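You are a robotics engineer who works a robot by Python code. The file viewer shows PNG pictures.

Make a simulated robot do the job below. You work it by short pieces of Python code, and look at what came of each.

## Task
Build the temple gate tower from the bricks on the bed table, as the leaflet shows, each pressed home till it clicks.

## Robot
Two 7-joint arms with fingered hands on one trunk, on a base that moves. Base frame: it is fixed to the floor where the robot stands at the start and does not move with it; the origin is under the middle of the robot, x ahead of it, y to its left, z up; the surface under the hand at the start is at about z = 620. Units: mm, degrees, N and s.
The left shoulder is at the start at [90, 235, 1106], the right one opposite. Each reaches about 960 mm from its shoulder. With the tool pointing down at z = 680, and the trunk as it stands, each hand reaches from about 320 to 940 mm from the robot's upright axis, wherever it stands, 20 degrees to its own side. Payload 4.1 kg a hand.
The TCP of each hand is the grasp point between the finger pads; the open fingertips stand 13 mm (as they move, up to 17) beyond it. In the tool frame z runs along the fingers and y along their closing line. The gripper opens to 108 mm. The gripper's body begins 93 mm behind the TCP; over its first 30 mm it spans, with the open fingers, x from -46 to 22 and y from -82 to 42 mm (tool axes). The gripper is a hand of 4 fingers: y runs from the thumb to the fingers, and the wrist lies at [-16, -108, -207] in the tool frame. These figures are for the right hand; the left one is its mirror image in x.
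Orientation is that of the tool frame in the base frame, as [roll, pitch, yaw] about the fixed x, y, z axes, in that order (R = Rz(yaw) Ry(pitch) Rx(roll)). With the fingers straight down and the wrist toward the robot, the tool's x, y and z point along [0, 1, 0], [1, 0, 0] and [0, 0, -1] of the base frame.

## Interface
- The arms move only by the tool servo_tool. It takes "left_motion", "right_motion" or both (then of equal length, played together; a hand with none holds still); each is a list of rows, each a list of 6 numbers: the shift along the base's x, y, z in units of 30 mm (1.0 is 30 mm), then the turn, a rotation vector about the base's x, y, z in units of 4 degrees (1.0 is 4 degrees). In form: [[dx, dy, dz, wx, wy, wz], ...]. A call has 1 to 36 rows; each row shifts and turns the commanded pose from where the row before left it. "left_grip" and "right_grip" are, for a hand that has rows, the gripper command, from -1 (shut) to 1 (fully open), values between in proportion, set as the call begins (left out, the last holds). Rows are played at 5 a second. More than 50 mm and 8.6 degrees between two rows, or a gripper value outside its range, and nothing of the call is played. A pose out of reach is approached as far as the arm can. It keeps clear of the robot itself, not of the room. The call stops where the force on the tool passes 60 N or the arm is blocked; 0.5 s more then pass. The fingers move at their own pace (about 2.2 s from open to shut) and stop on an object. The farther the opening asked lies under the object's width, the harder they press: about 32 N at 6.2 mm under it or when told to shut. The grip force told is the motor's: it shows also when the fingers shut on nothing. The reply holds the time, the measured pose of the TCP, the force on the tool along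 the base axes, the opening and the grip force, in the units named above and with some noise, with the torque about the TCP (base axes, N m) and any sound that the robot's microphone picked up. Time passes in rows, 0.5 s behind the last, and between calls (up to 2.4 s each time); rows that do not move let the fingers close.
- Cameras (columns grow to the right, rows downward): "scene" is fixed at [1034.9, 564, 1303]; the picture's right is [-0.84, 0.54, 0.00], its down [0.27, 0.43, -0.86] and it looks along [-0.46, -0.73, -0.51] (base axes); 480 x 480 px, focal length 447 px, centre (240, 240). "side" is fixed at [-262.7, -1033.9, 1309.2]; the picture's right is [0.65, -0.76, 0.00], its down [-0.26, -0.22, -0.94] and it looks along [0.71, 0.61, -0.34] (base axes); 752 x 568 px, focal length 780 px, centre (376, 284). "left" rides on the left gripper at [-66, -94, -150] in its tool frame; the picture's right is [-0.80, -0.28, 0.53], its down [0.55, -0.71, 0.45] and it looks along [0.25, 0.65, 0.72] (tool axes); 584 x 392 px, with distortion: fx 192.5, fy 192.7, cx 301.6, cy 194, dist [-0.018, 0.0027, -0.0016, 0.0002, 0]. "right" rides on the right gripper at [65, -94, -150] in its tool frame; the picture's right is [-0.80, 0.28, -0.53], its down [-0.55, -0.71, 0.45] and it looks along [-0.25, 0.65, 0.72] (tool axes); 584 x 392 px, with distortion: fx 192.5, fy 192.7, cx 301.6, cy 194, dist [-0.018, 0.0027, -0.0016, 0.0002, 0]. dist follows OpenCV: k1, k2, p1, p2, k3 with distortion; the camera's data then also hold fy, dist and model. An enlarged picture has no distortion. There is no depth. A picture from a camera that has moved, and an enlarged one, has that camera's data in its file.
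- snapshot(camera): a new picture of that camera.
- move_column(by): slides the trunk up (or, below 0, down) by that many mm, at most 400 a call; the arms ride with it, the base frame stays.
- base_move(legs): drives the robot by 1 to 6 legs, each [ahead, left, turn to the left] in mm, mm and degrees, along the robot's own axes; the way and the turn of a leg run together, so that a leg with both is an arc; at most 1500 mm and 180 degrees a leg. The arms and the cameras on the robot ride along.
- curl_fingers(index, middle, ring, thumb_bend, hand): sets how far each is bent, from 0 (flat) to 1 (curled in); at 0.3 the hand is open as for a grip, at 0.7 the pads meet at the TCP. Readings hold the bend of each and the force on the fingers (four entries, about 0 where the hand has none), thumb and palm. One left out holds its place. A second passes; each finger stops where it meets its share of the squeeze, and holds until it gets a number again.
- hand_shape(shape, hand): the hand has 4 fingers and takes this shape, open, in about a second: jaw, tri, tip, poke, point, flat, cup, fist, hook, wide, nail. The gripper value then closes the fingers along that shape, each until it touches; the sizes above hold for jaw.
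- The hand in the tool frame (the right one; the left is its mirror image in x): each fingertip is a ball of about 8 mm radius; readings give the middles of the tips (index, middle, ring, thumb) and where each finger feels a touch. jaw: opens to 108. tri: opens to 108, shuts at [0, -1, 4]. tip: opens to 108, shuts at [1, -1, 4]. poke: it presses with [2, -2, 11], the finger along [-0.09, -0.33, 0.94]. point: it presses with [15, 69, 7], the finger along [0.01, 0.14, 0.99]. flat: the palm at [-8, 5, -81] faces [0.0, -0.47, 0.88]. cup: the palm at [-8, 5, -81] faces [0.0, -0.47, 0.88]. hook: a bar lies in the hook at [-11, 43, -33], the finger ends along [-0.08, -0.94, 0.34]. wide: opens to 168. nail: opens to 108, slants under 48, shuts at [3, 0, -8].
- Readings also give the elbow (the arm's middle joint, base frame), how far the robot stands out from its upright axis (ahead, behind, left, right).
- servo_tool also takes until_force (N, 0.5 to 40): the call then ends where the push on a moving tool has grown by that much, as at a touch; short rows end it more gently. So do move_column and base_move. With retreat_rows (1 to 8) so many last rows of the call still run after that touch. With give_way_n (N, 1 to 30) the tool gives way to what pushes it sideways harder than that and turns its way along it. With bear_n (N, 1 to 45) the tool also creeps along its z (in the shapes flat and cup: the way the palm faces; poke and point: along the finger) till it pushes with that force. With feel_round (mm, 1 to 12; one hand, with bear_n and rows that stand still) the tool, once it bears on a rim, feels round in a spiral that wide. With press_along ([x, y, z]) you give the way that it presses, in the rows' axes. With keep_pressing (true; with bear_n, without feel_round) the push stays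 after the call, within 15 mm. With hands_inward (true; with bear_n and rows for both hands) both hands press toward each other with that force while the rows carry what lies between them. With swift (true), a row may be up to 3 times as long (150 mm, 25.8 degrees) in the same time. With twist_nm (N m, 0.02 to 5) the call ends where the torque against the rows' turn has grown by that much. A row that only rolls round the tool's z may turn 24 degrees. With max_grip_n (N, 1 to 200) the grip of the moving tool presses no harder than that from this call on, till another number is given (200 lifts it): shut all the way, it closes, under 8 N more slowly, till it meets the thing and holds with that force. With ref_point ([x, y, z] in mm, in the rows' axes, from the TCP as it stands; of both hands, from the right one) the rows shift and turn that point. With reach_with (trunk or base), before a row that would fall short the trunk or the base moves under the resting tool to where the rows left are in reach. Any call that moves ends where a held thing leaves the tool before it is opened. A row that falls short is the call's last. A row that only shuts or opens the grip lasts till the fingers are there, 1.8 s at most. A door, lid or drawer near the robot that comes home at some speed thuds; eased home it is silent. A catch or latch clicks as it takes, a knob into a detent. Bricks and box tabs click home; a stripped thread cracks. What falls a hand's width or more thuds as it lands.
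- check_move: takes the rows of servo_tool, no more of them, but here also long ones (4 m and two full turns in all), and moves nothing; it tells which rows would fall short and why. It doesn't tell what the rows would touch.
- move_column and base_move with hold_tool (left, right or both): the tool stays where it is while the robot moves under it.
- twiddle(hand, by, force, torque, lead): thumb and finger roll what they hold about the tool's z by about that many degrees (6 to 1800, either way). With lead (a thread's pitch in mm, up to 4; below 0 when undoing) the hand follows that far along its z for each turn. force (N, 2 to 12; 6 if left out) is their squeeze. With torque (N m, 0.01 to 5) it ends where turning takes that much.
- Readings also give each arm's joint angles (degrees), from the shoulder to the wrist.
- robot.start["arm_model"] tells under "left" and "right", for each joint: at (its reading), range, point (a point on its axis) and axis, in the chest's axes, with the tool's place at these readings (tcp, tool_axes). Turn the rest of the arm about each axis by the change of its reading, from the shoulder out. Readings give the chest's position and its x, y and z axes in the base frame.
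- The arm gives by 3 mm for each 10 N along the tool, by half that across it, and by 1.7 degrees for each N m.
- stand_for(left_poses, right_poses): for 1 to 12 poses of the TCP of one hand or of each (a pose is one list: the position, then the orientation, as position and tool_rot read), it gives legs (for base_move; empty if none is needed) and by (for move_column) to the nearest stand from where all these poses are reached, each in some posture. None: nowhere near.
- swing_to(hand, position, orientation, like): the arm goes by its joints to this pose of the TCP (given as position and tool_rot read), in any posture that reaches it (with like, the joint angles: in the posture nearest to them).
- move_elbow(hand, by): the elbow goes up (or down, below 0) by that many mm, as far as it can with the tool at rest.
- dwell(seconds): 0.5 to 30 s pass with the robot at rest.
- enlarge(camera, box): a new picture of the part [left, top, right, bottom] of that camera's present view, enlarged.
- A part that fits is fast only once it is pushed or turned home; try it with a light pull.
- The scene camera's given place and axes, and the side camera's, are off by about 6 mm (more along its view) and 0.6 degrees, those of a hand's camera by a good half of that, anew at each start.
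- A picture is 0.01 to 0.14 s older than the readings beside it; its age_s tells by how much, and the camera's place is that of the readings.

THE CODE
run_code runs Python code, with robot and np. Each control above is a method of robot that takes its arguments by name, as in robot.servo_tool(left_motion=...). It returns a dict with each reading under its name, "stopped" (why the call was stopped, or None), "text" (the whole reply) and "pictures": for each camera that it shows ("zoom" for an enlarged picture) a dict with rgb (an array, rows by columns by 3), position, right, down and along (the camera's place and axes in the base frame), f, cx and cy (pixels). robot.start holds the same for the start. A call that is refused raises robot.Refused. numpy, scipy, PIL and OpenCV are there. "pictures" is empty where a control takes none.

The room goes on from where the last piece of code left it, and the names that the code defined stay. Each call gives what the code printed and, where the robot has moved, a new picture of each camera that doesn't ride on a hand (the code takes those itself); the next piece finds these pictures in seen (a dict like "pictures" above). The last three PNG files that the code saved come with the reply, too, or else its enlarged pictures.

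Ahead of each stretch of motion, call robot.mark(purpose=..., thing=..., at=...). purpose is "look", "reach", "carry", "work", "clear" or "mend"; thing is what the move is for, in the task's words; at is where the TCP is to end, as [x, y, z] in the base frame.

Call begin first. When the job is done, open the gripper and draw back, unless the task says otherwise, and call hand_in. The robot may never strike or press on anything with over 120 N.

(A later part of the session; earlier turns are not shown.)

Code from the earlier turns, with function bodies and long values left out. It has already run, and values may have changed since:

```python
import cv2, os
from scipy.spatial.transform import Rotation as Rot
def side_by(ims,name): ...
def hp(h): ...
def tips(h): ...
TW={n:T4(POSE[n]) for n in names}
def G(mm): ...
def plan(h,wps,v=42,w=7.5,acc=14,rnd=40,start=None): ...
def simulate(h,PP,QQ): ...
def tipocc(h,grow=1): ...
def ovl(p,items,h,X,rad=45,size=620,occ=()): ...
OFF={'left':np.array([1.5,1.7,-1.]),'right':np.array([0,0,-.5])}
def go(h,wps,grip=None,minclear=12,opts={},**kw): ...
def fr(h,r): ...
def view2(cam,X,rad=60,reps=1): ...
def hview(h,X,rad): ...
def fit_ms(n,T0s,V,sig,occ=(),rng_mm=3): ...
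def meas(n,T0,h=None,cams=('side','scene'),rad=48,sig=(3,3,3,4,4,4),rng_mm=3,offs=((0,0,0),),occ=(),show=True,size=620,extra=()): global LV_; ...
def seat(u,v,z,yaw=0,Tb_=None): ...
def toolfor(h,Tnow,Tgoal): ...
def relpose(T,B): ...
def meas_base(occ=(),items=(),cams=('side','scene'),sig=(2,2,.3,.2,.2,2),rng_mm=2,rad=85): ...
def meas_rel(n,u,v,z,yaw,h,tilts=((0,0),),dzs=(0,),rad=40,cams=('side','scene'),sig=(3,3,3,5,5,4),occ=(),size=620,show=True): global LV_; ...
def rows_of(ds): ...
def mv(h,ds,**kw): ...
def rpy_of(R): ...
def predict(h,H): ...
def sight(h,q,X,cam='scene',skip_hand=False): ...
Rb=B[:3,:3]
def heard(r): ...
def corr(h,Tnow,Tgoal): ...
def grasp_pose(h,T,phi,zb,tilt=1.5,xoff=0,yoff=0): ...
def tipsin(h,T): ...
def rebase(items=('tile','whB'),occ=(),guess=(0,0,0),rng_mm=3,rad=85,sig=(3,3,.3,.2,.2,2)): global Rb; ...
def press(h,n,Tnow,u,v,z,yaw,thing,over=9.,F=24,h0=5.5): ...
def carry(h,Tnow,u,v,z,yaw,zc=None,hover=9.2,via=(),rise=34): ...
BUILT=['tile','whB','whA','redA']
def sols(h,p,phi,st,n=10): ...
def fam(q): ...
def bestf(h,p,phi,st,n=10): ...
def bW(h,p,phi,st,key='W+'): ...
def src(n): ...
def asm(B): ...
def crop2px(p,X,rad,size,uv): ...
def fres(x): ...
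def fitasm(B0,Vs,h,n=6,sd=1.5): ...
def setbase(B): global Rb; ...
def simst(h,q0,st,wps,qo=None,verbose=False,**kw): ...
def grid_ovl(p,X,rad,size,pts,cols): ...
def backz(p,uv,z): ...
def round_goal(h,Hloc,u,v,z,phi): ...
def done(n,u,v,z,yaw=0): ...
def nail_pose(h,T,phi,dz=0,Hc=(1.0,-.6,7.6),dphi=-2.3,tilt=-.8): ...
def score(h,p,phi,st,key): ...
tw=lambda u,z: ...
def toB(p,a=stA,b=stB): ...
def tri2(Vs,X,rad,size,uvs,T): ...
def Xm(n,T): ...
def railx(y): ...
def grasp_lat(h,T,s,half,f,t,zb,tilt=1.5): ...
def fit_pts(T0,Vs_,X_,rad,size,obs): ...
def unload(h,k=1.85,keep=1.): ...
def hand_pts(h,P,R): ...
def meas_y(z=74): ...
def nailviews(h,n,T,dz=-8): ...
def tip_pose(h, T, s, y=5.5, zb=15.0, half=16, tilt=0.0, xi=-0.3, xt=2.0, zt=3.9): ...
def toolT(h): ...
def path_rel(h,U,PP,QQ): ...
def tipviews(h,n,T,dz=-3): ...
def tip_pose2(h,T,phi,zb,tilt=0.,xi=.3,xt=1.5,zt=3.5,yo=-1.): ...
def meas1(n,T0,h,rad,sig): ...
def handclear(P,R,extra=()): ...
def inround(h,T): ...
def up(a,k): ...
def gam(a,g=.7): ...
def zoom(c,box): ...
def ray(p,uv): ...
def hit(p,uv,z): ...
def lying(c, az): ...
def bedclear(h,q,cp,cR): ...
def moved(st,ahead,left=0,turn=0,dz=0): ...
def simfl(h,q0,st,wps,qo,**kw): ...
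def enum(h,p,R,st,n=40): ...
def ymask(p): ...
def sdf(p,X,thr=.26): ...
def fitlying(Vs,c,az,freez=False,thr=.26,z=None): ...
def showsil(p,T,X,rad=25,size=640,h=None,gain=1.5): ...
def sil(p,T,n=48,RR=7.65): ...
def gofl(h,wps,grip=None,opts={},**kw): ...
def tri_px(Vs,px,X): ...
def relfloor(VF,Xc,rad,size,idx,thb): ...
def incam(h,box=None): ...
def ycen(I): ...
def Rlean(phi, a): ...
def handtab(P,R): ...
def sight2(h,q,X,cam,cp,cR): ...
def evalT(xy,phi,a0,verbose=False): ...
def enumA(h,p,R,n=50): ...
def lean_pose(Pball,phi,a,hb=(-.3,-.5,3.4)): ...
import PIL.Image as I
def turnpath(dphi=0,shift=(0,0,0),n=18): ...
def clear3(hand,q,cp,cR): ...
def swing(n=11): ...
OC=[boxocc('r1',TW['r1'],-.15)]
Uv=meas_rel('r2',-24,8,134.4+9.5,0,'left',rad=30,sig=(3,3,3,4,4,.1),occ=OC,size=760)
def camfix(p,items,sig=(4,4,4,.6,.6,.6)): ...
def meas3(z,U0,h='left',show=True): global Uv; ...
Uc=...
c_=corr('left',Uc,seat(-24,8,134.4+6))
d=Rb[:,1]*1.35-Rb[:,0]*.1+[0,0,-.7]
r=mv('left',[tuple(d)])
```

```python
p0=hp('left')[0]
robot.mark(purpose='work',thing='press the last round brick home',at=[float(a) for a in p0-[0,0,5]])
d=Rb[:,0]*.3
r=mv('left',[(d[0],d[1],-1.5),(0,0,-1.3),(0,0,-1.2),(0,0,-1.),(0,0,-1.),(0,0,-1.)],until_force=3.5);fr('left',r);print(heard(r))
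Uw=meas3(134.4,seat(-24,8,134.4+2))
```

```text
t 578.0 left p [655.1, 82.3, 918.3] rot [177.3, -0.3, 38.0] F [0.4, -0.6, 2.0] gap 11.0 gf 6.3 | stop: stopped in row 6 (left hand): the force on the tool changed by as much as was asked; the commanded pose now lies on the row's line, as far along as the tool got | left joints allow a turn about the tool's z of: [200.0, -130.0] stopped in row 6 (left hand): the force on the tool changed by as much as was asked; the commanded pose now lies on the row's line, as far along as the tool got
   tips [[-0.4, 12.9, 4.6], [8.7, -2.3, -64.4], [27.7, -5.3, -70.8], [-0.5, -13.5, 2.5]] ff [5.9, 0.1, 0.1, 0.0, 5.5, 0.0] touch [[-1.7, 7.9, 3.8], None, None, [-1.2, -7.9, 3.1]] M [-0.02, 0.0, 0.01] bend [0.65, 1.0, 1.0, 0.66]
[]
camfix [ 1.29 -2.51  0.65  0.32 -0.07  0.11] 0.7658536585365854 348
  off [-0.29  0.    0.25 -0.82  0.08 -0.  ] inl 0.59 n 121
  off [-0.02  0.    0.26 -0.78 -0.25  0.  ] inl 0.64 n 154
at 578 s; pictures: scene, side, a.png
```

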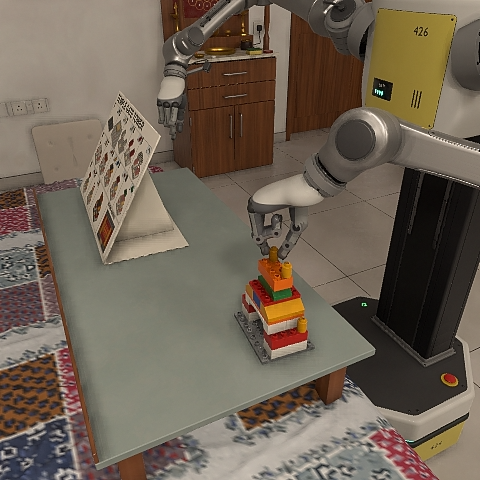

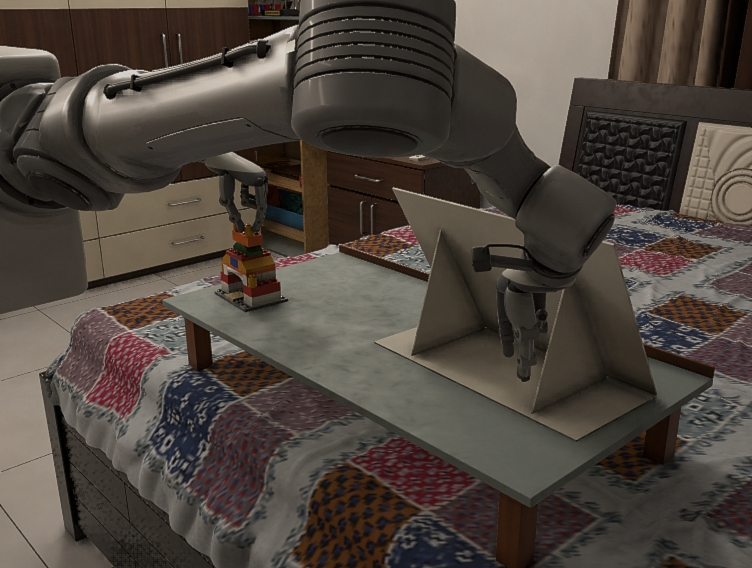

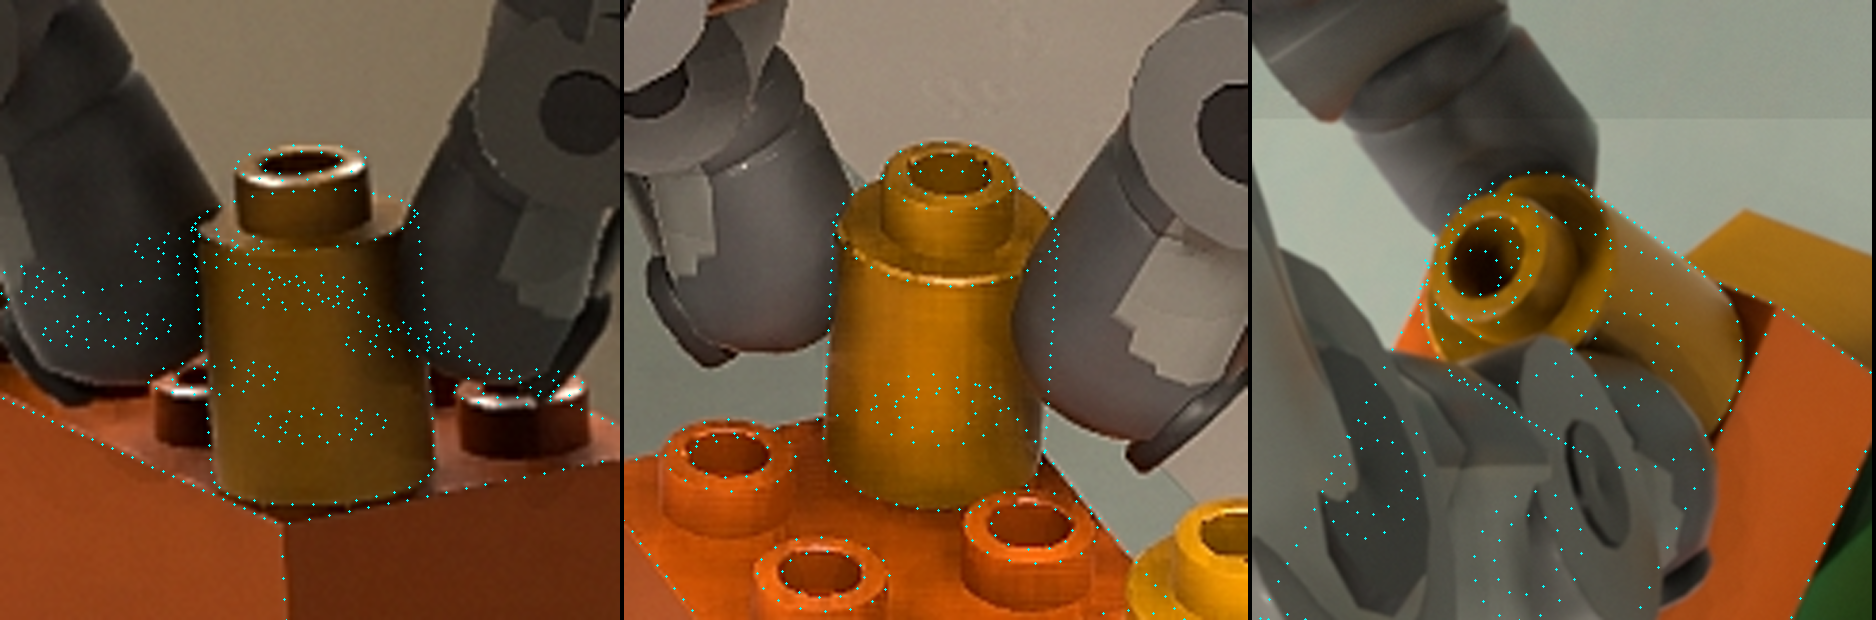

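```python
r=mv('left',[(0,0,0),(0,0,0),(0,0,-1.),(0,0,-1.2),(0,0,-1.2),(0,0,-1.2),(0,0,-1.)],left_grip=G(0),max_grip_n=13,until_force=8);fr('left',r);print(heard(r))
Uw=meas3(134.4,seat(-24,8,134.4))
```

```text
t 580.1 left p [655.0, 81.2, 917.3] rot [177.2, 0.0, 38.0] F [1.0, 0.1, 1.3] gap 11.6 gf 13.6 | stop: stopped in row 7 (left hand): the force on the tool changed by as much as was asked; the commanded pose now lies on the row's line, as far along as the tool got | left joints allow a turn about the tool's z of: [200.0, -130.0] heard: click stopped in row 7 (left hand): the force on the tool changed by as much as was asked; the commanded pose now lies on the row's line, as far along as the tool got
   tips [[-1.2, 13.9, 3.3], [9.1, -2.0, -63.3], [27.7, -5.3, -70.8], [-0.2, -13.3, 2.8]] ff [13.0, 0.1, 0.0, 0.0, 12.4, 0.0] touch [[-1.1, 7.9, 4.1], None, None, [-1.6, -7.0, 2.9]] M [-0.02, 0.02, 0.01] bend [0.66, 1.0, 1.0, 0.66]
['heard: click']
camfix [ 1.59 -1.33 -0.24  0.39 -0.07  0.23] 0.7345971563981043 355
  off [ 0.15 -0.37  0.04 -0.38 -1.38  0.  ] inl 0.56 n 138
  off [ 0.32 -0.44  0.03 -0.47 -1.37  0.01] inl 0.54 n 168
at 580 s; pictures: scene, side, a.png
```

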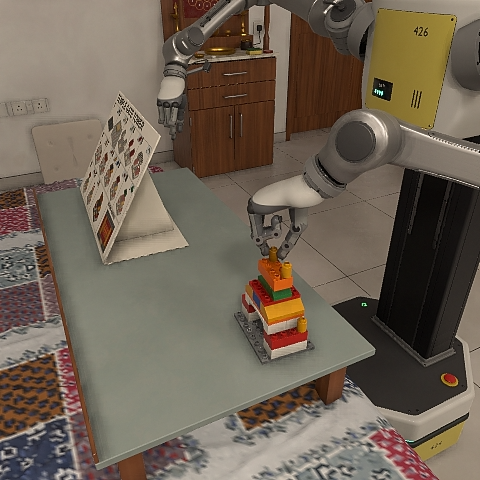

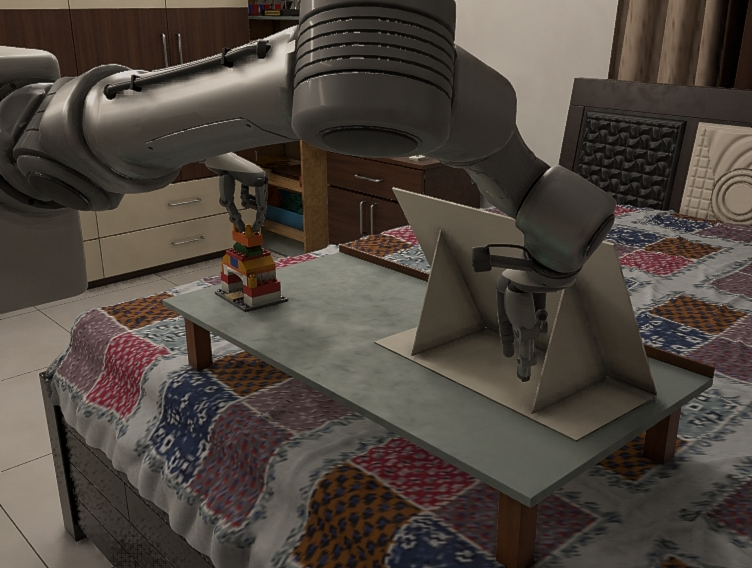

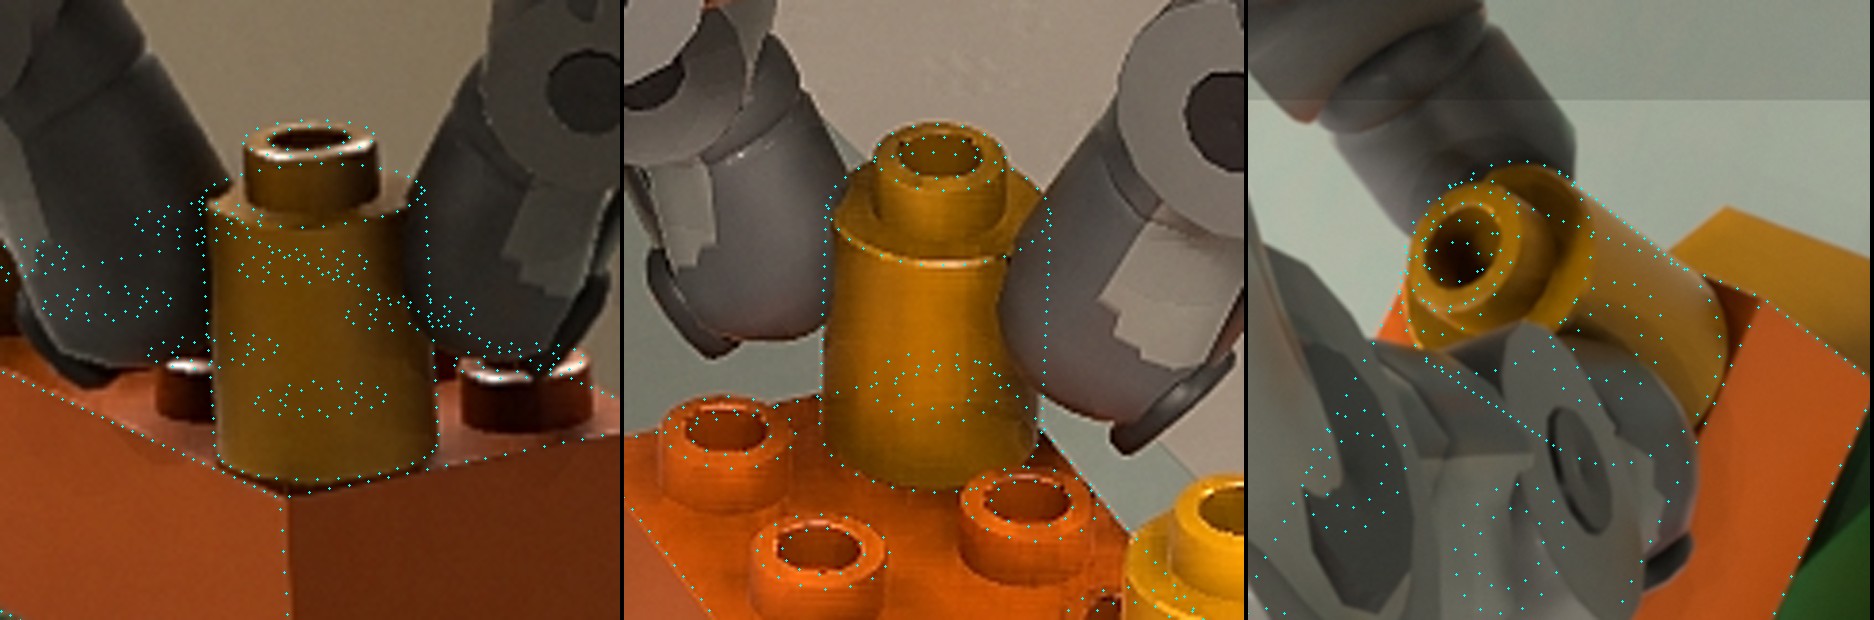

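```python
done('r2',-24,8,134.4,0)
p0,R0=hp('left')
goal=np.array([590,270,990.])
robot.mark(purpose='clear',thing='last round brick',at=[float(a) for a in goal])
r=mv('left',[(0,0,.3),(0,0,0),(0,0,0),(0,0,0)],left_grip=G(34));fr('left',r)
wps=[(p0+[0,0,48],None),(p0+[-25,45,75],None),(goal,-35)]
rows,PP,QQ=plan('left',wps,v=36,acc=10,rnd=22)
print(simulate('left',PP,QQ),[round(float(handclear(a,b,extra=[([-32,0,0],[32,16,158])]).min())) for a,b in zip(PP,QQ)])
print(((PP+OFF['left']-TW['base'][:3,3])@Rb).round().tolist())
print(robot.check_move(left_motion=rows.tolist())['text'])
```

```text
t 582.3 left p [654.9, 81.6, 916.0] rot [177.2, 0.0, 38.1] F [0.3, -0.1, 0.3] gap 33.9 gf 0.1 | stop: None | left joints allow a turn about the tool's z of: [200.0, -130.0]
   tips [[0.0, 24.8, 5.0], [9.7, -3.9, -52.0], [26.9, -7.4, -59.9], [1.9, -24.9, 3.0]] ff [0.0, 0.0, 0.0, 0.0, 0.0, 0.0] touch None M [-0.02, -0.02, 0.0] bend [0.56, 0.93, 0.95, 0.57]
{'clear': 113, 'margin': 8, 'ok': True, 'other': 371, 'q': array([ 11., 114., -25., 136.,  83., -28.,  22.])} [50, 57, 73, 95, 113, 124, 126, 134, 147, 161, 170, 173]
[[-23.0, 9.0, 153.0], [-24.0, 9.0, 161.0], [-24.0, 9.0, 177.0], [-20.0, 12.0, 200.0], [-2.0, 28.0, 218.0], [22.0, 46.0, 228.0], [51.0, 61.0, 229.0], [80.0, 76.0, 229.0], [109.0, 91.0, 228.0], [130.0, 102.0, 228.0], [143.0, 109.0, 227.0], [148.0, 111.0, 227.0]]
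every row is in reach
left fingertips at the last pose, as now bent (base frame): [[610.0, 255.0, 984.0], [592.0, 279.0, 1041.0], [599.0, 296.0, 1049.0], [571.0, 286.0, 986.0]]
at 582 s; pictures: scene, side
```

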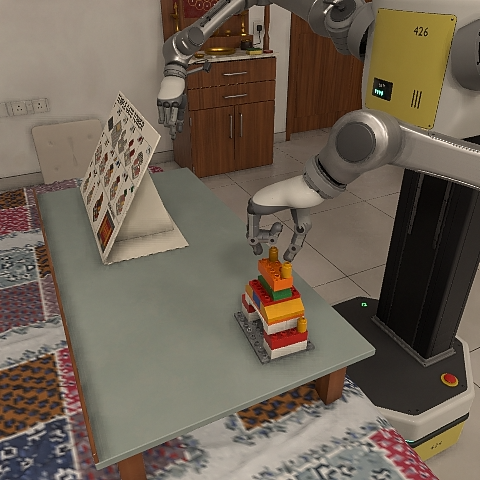

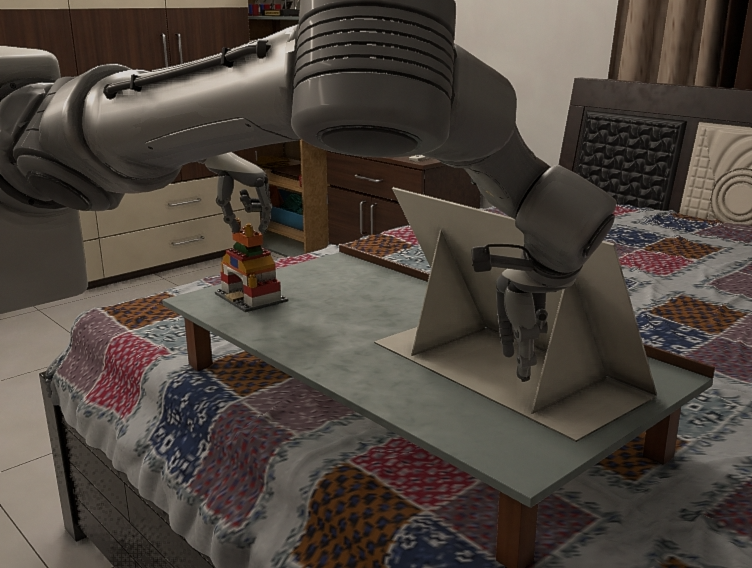

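```python
best=None
for goal,ph in [((630,265,970),-20),((640,280,975),-15),((620,280,980),-10),((650,270,975),-30)]:
    wps=[(p0+[0,0,46],None),(p0+[-14,50,68],None),(np.array(goal,float),ph)]
    rows,PP,QQ=plan('left',wps,v=36,acc=10,rnd=22);s_=simulate('left',PP,QQ);print(goal,ph,s_)
    if best is None or s_['margin']>best[0]: best=(s_['margin'],goal,wps)
robot.mark(purpose='clear',thing='finished tower',at=[float(a) for a in best[1]])
r=go('left',best[2],grip=90,v=36,acc=10,rnd=22)
b0=TW['base'].copy()
Vs=rebase(items=tuple(BUILT),occ=tipocc('left'));setbase(TW['base'])
X=TW['base'][:3,3]+[0,0,80]
Vf=[view2(c_,X,105) for c_ in('side','scene')]
side_by([ovl(p_,[],None,X,100,950) for p_ in Vf],'a.png')
side_by([ovl(p_,[(n,TW[n]) for n in ('r1','r2','r3','r4','orBr','redP','blue','tile')],None,X,100,950) for p_ in Vf],'b.png')
```

```text
(630, 265, 970) -20 {'clear': 113, 'margin': 10, 'ok': True, 'other': 371, 'q': array([ 15.,  97., -25., 134.,  63., -48.,  45.])}
(640, 280, 975) -15 {'clear': 113, 'margin': 11, 'ok': True, 'other': 371, 'q': array([ 16.,  97., -25., 132.,  62., -50.,  49.])}
(620, 280, 980) -10 {'clear': 113, 'margin': 8, 'ok': True, 'other': 371, 'q': array([ 10., 102., -22., 136.,  57., -49.,  59.])}
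(650, 270, 975) -30 {'clear': 113, 'margin': 12, 'ok': True, 'other': 371, 'q': array([ 21.,  96., -27., 128.,  76., -46.,  25.])}
t 585.5 left p [649.7, 269.8, 974.3] rot [180.0, 0.2, 59.7] F [-0.1, 0.3, 0.4] gap 93.4 gf 0.0 | stop: None | left joints allow a turn about the tool's z of: [200.0, -130.0]
   err [0.3 0.2 0.7] q [20.2, 96.6, -26.3, 128.0, 76.7, -45.3, 24.8] clear 228 sim 113
   base [670.3  103.75 762.06  78.2 ] d [-0.01 -0.22  0.01  0.03  0.08  0.07] inl 0.63 n 5016
at 585 s; pictures: scene, side, a.png, b.png
```

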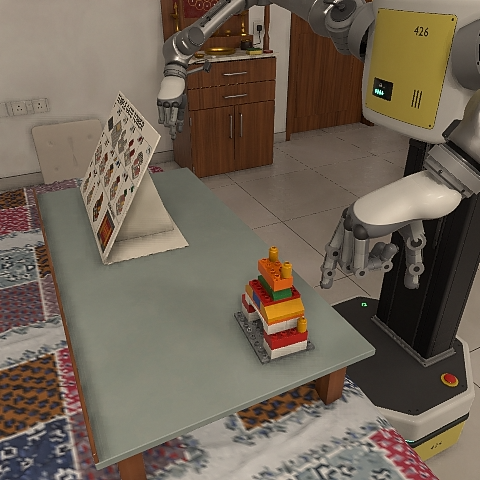

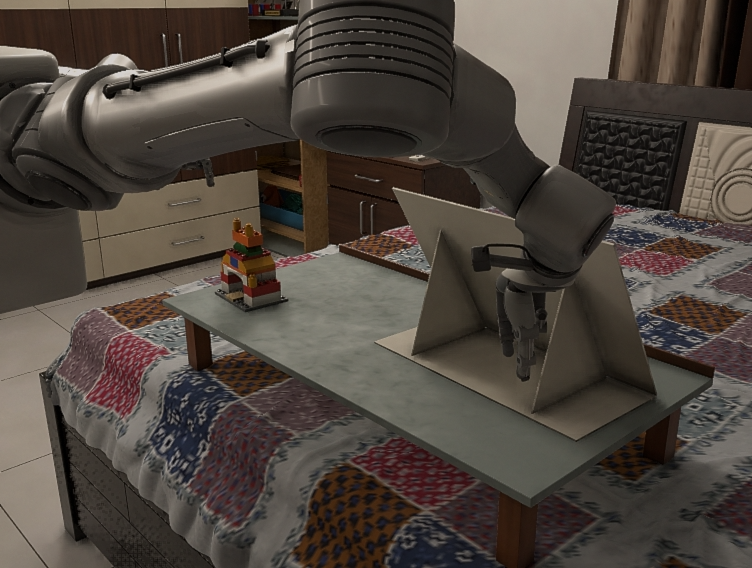

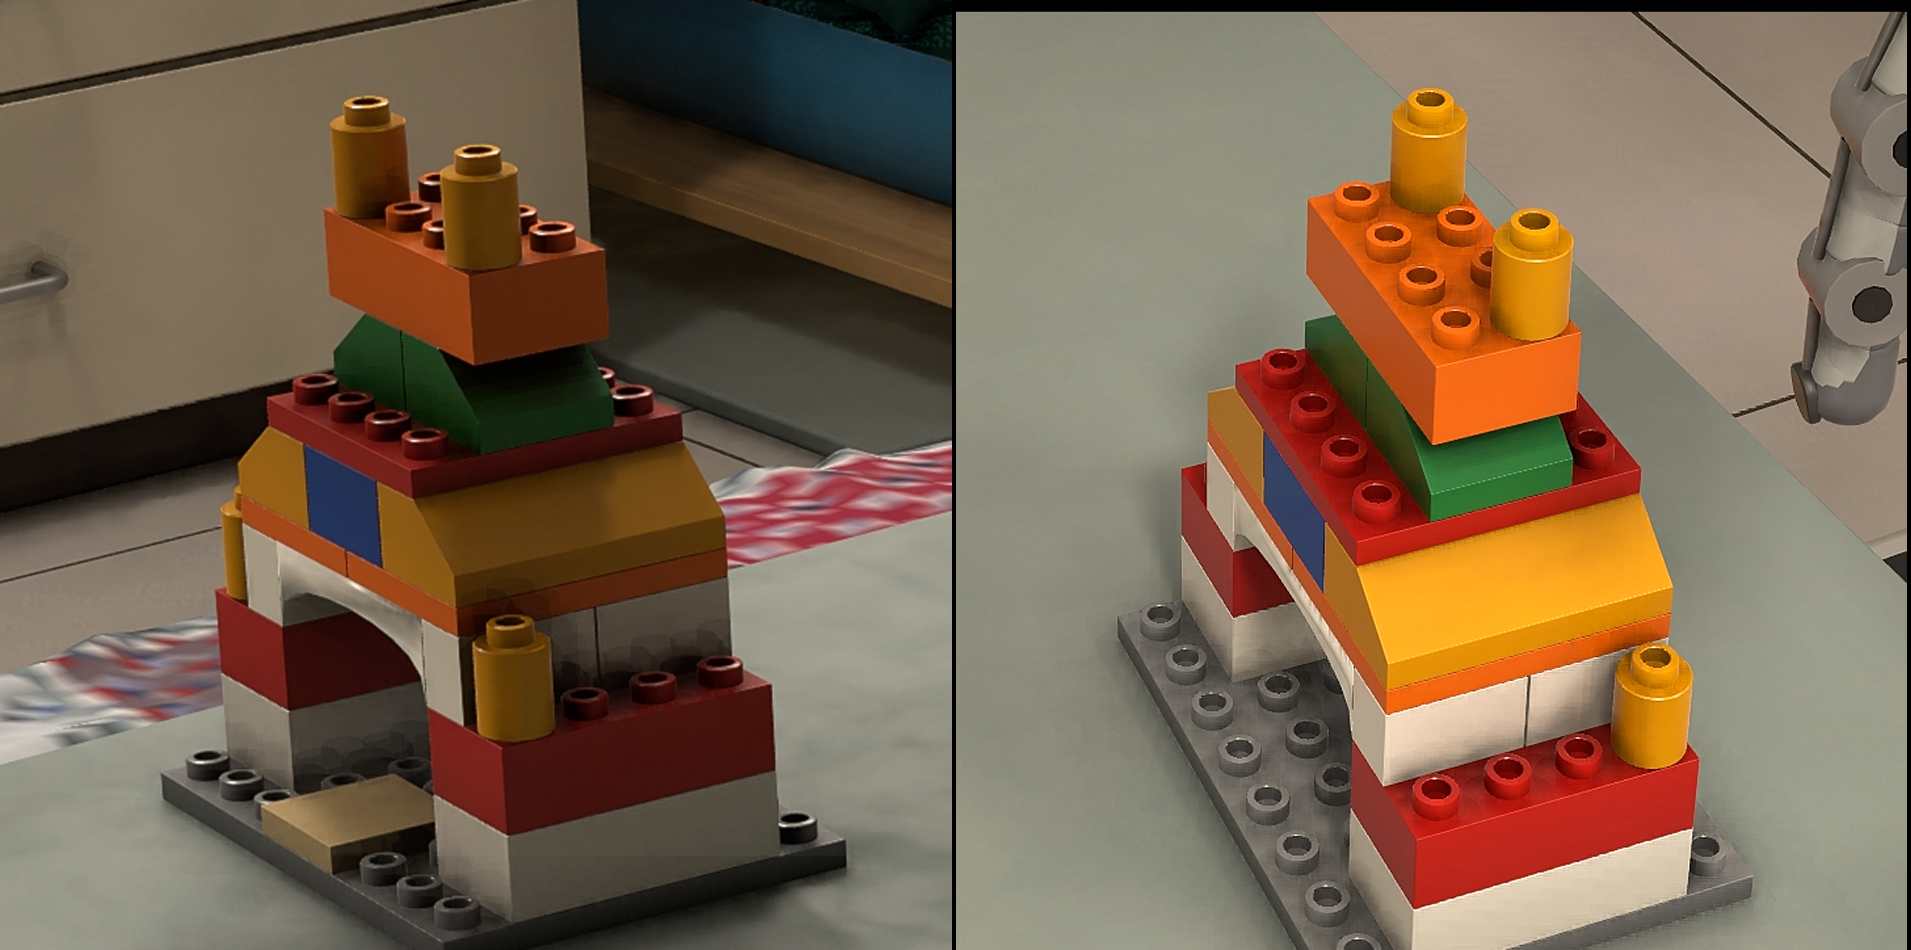

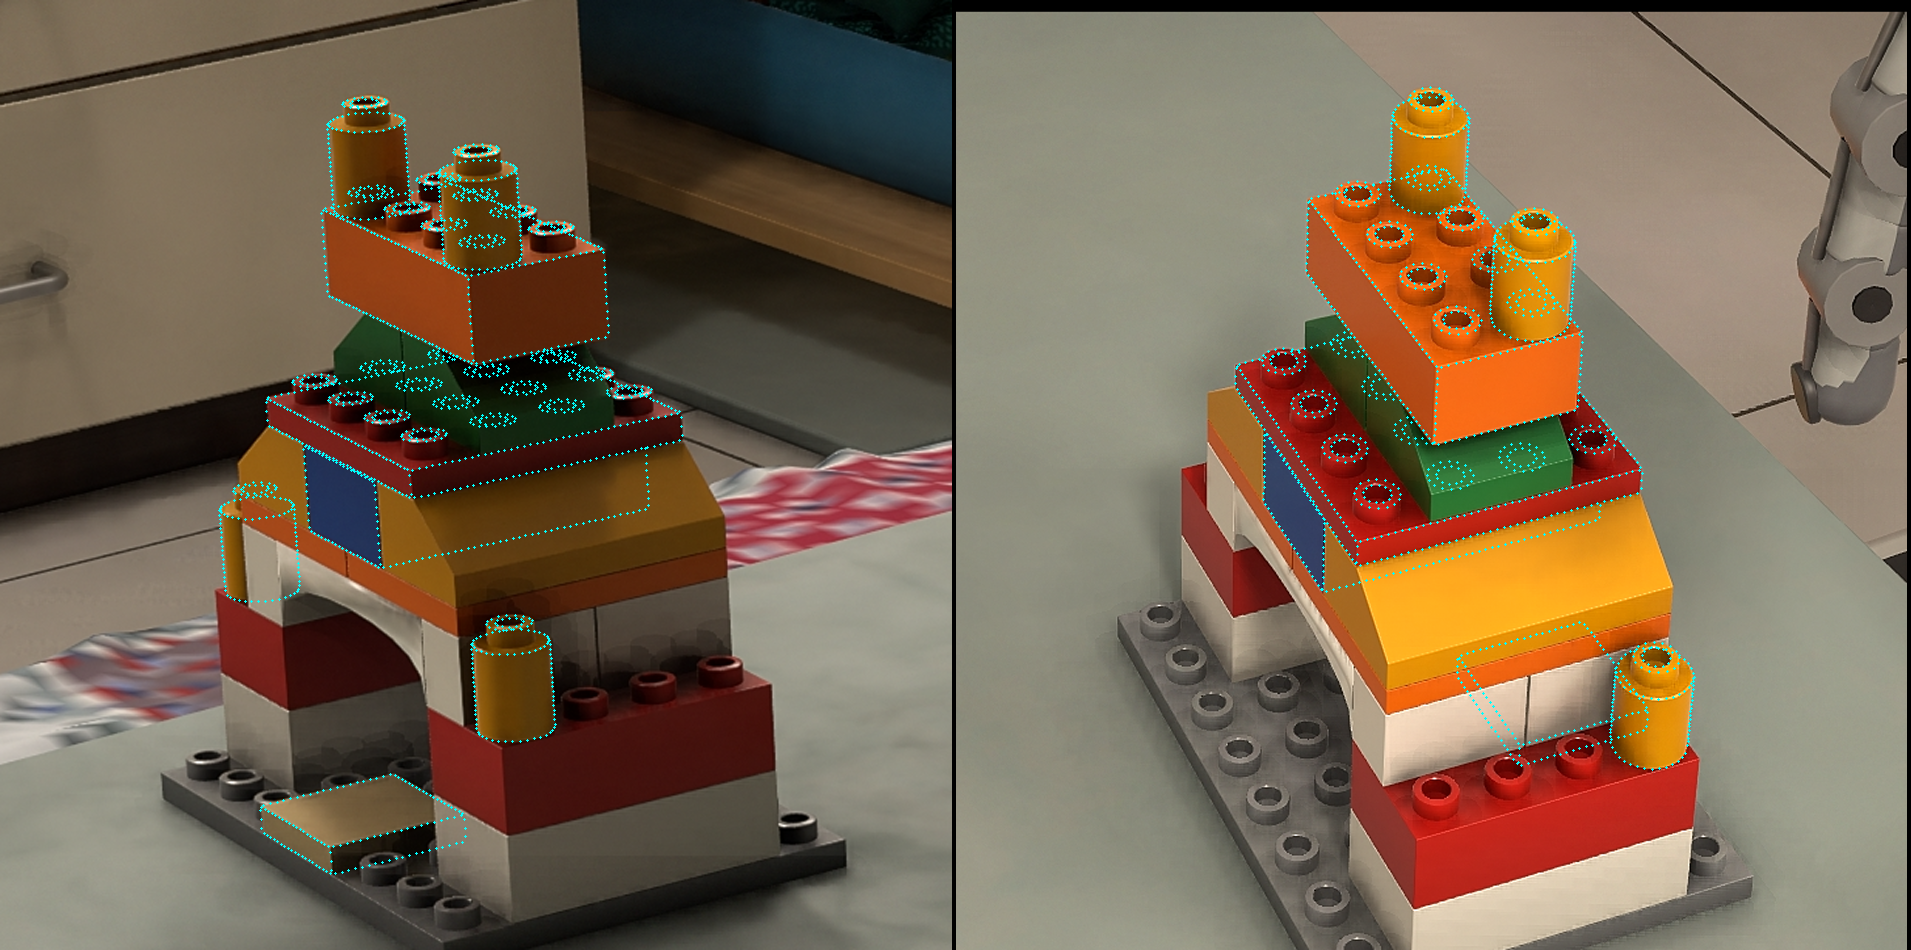

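```python
import os,glob
print([os.path.basename(f) for f in sorted(glob.glob('*.png'),key=os.path.getmtime)][:60])
a=robot.start['pictures']['scene']['rgb'];b=robot.snapshot(camera='scene')['pictures']['scene']['rgb']
I.fromarray(np.hstack([a,b])).resize((1920,960),I.LANCZOS).save('a.png')
# leaflet, rectified from enlarged scene tiles
box=[76,86,166,270];tiles=[]
big=np.zeros((184*6,90*6,3),np.uint8)
cor=np.array([[120,91],[160.5,135.5],[104,264],[80,186]],float)
out=np.zeros((1000,1400,3),np.float32);wt=np.zeros((1000,1400,1),np.float32)
Hm=cv2.getPerspectiveTransform(np.float32([[0,0],[1400,0],[1400,1000],[0,1000]]),np.float32(cor))
gx,gy=np.meshgrid(np.arange(1400),np.arange(1000));uv=cv2.perspectiveTransform(np.float32(np.dstack([gx,gy])),Hm)
p0_=robot.snapshot(camera='scene')['pictures']['scene']
ray=np.dstack([(uv[...,0]-p0_['cx'])/p0_['f'],(uv[...,1]-p0_['cy'])/p0_['f'],np.ones((1000,1400))])@np.array([p0_['right'],p0_['down'],p0_['along']])
for bx in ([85,86,165,166],[76,135,156,215],[72,190,152,270],[90,120,170,200]):
    z=robot.enlarge(camera='scene',box=bx)['pictures']['zoom']
    L=ray@np.array([z['right'],z['down'],z['along']]).T
    mx=np.float32(L[...,0]/L[...,2]*z['f']+z['cx']);my=np.float32(L[...,1]/L[...,2]*z['f']+z['cy'])
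    h_,w_=z['rgb'].shape[:2];m=((mx>1)&(my>1)&(mx<w_-2)&(my<h_-2))[...,None]
    out+=cv2.remap(z['rgb'],mx,my,cv2.INTER_CUBIC)*m;wt+=m
I.fromarray(np.uint8(np.clip(out/np.maximum(wt,1)*1.2,0,255))).save('b.png')
```

```text
['z1.png', 'l.png', 'r.png', 'lf.png', 'rect.png', 'c1.png', 'c2.png', 'c3.png', 'sc.png', 'sd.png', 'hl.png', 'hr.png', 'grA.png', 'grB.png', 'v_lf.png', 'v_rect.png', 'c.png', 'a.png', 'b.png']
at 585 s; pictures: a.png, b.png
```

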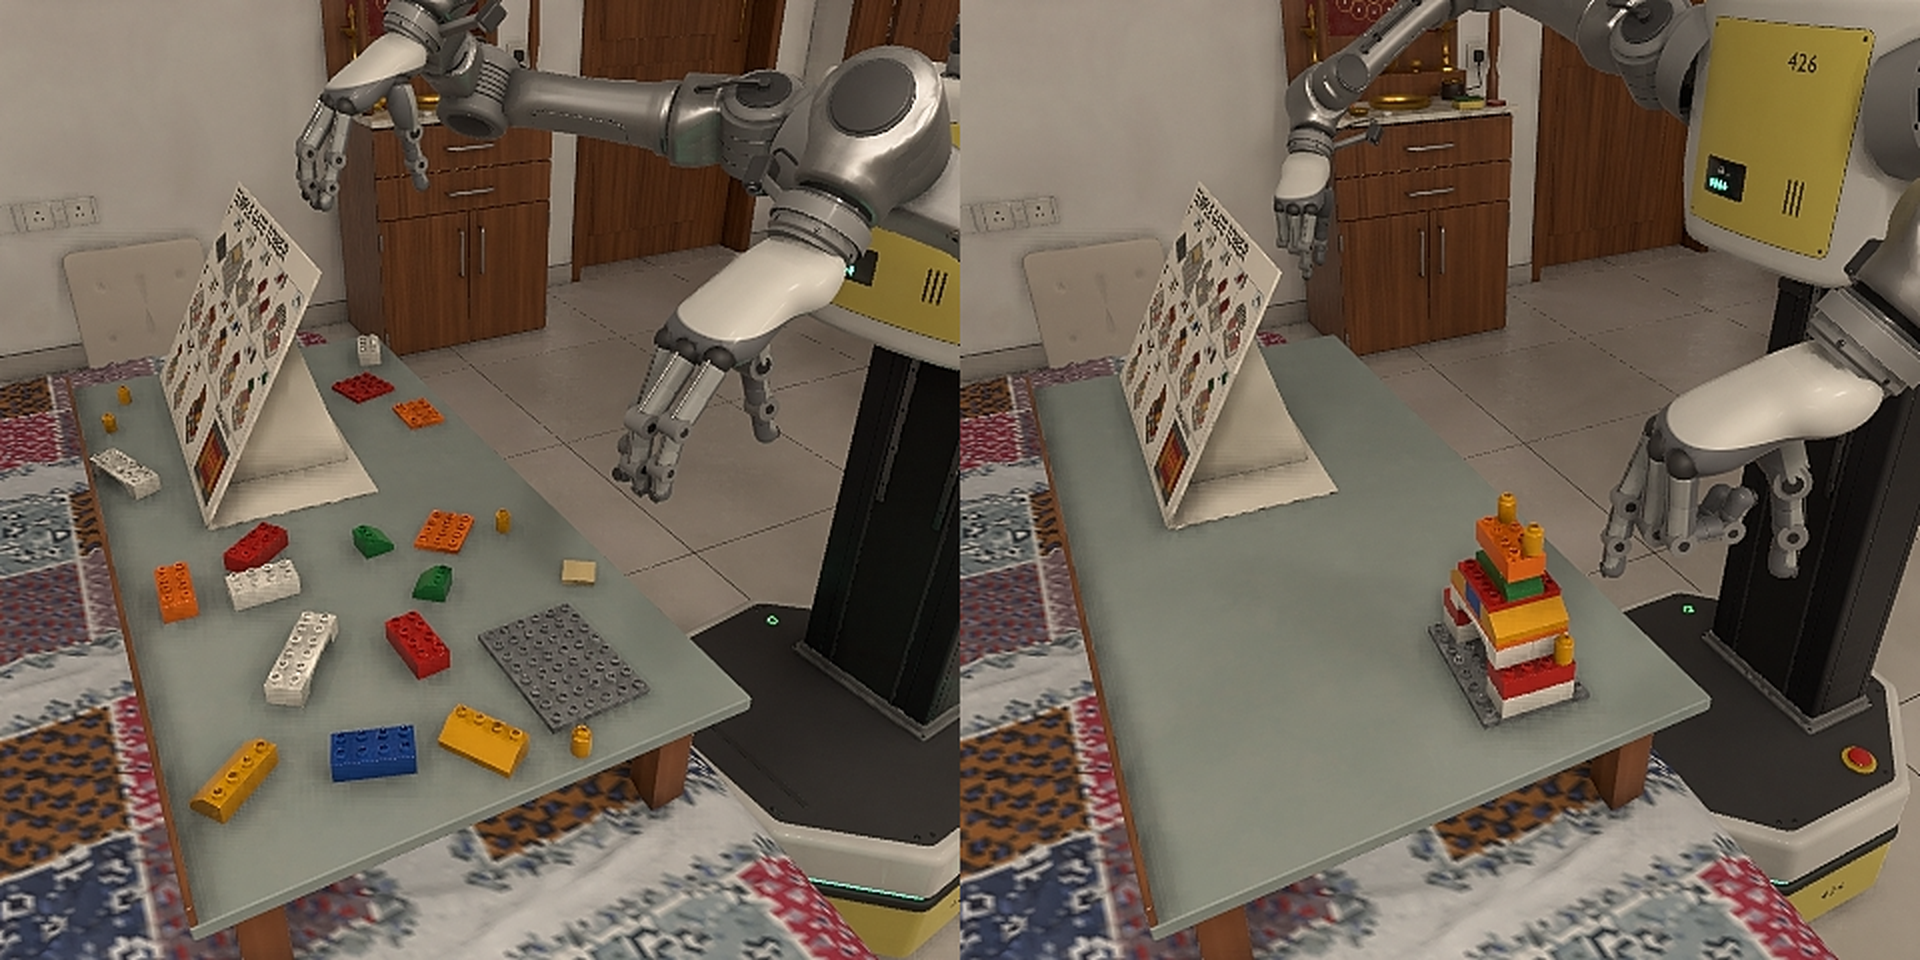

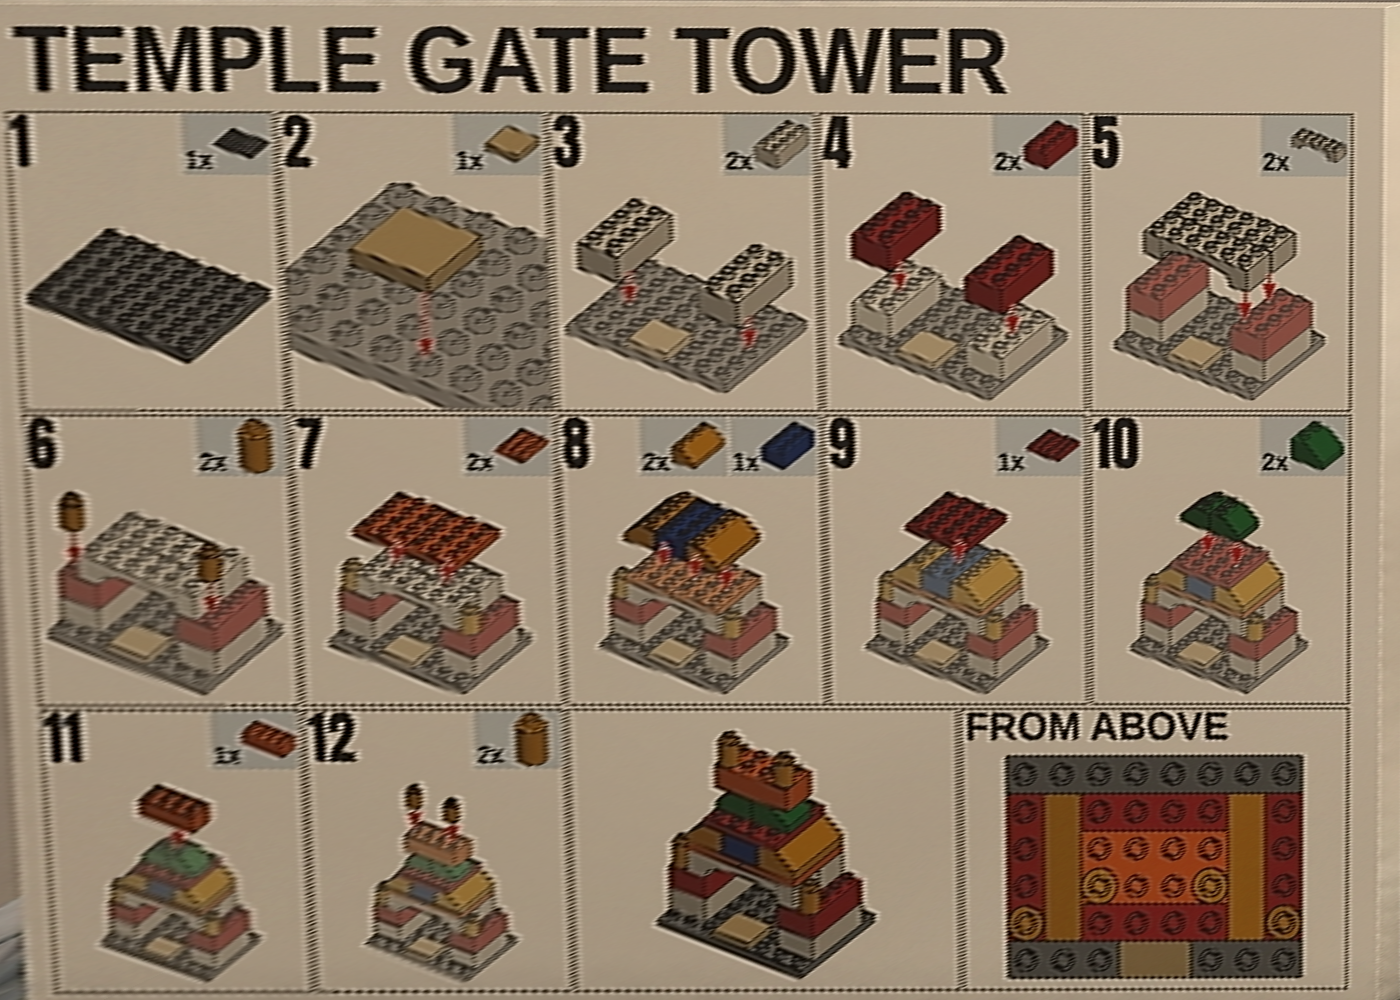

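Request:
hand_in()

```text
Handed in.
```

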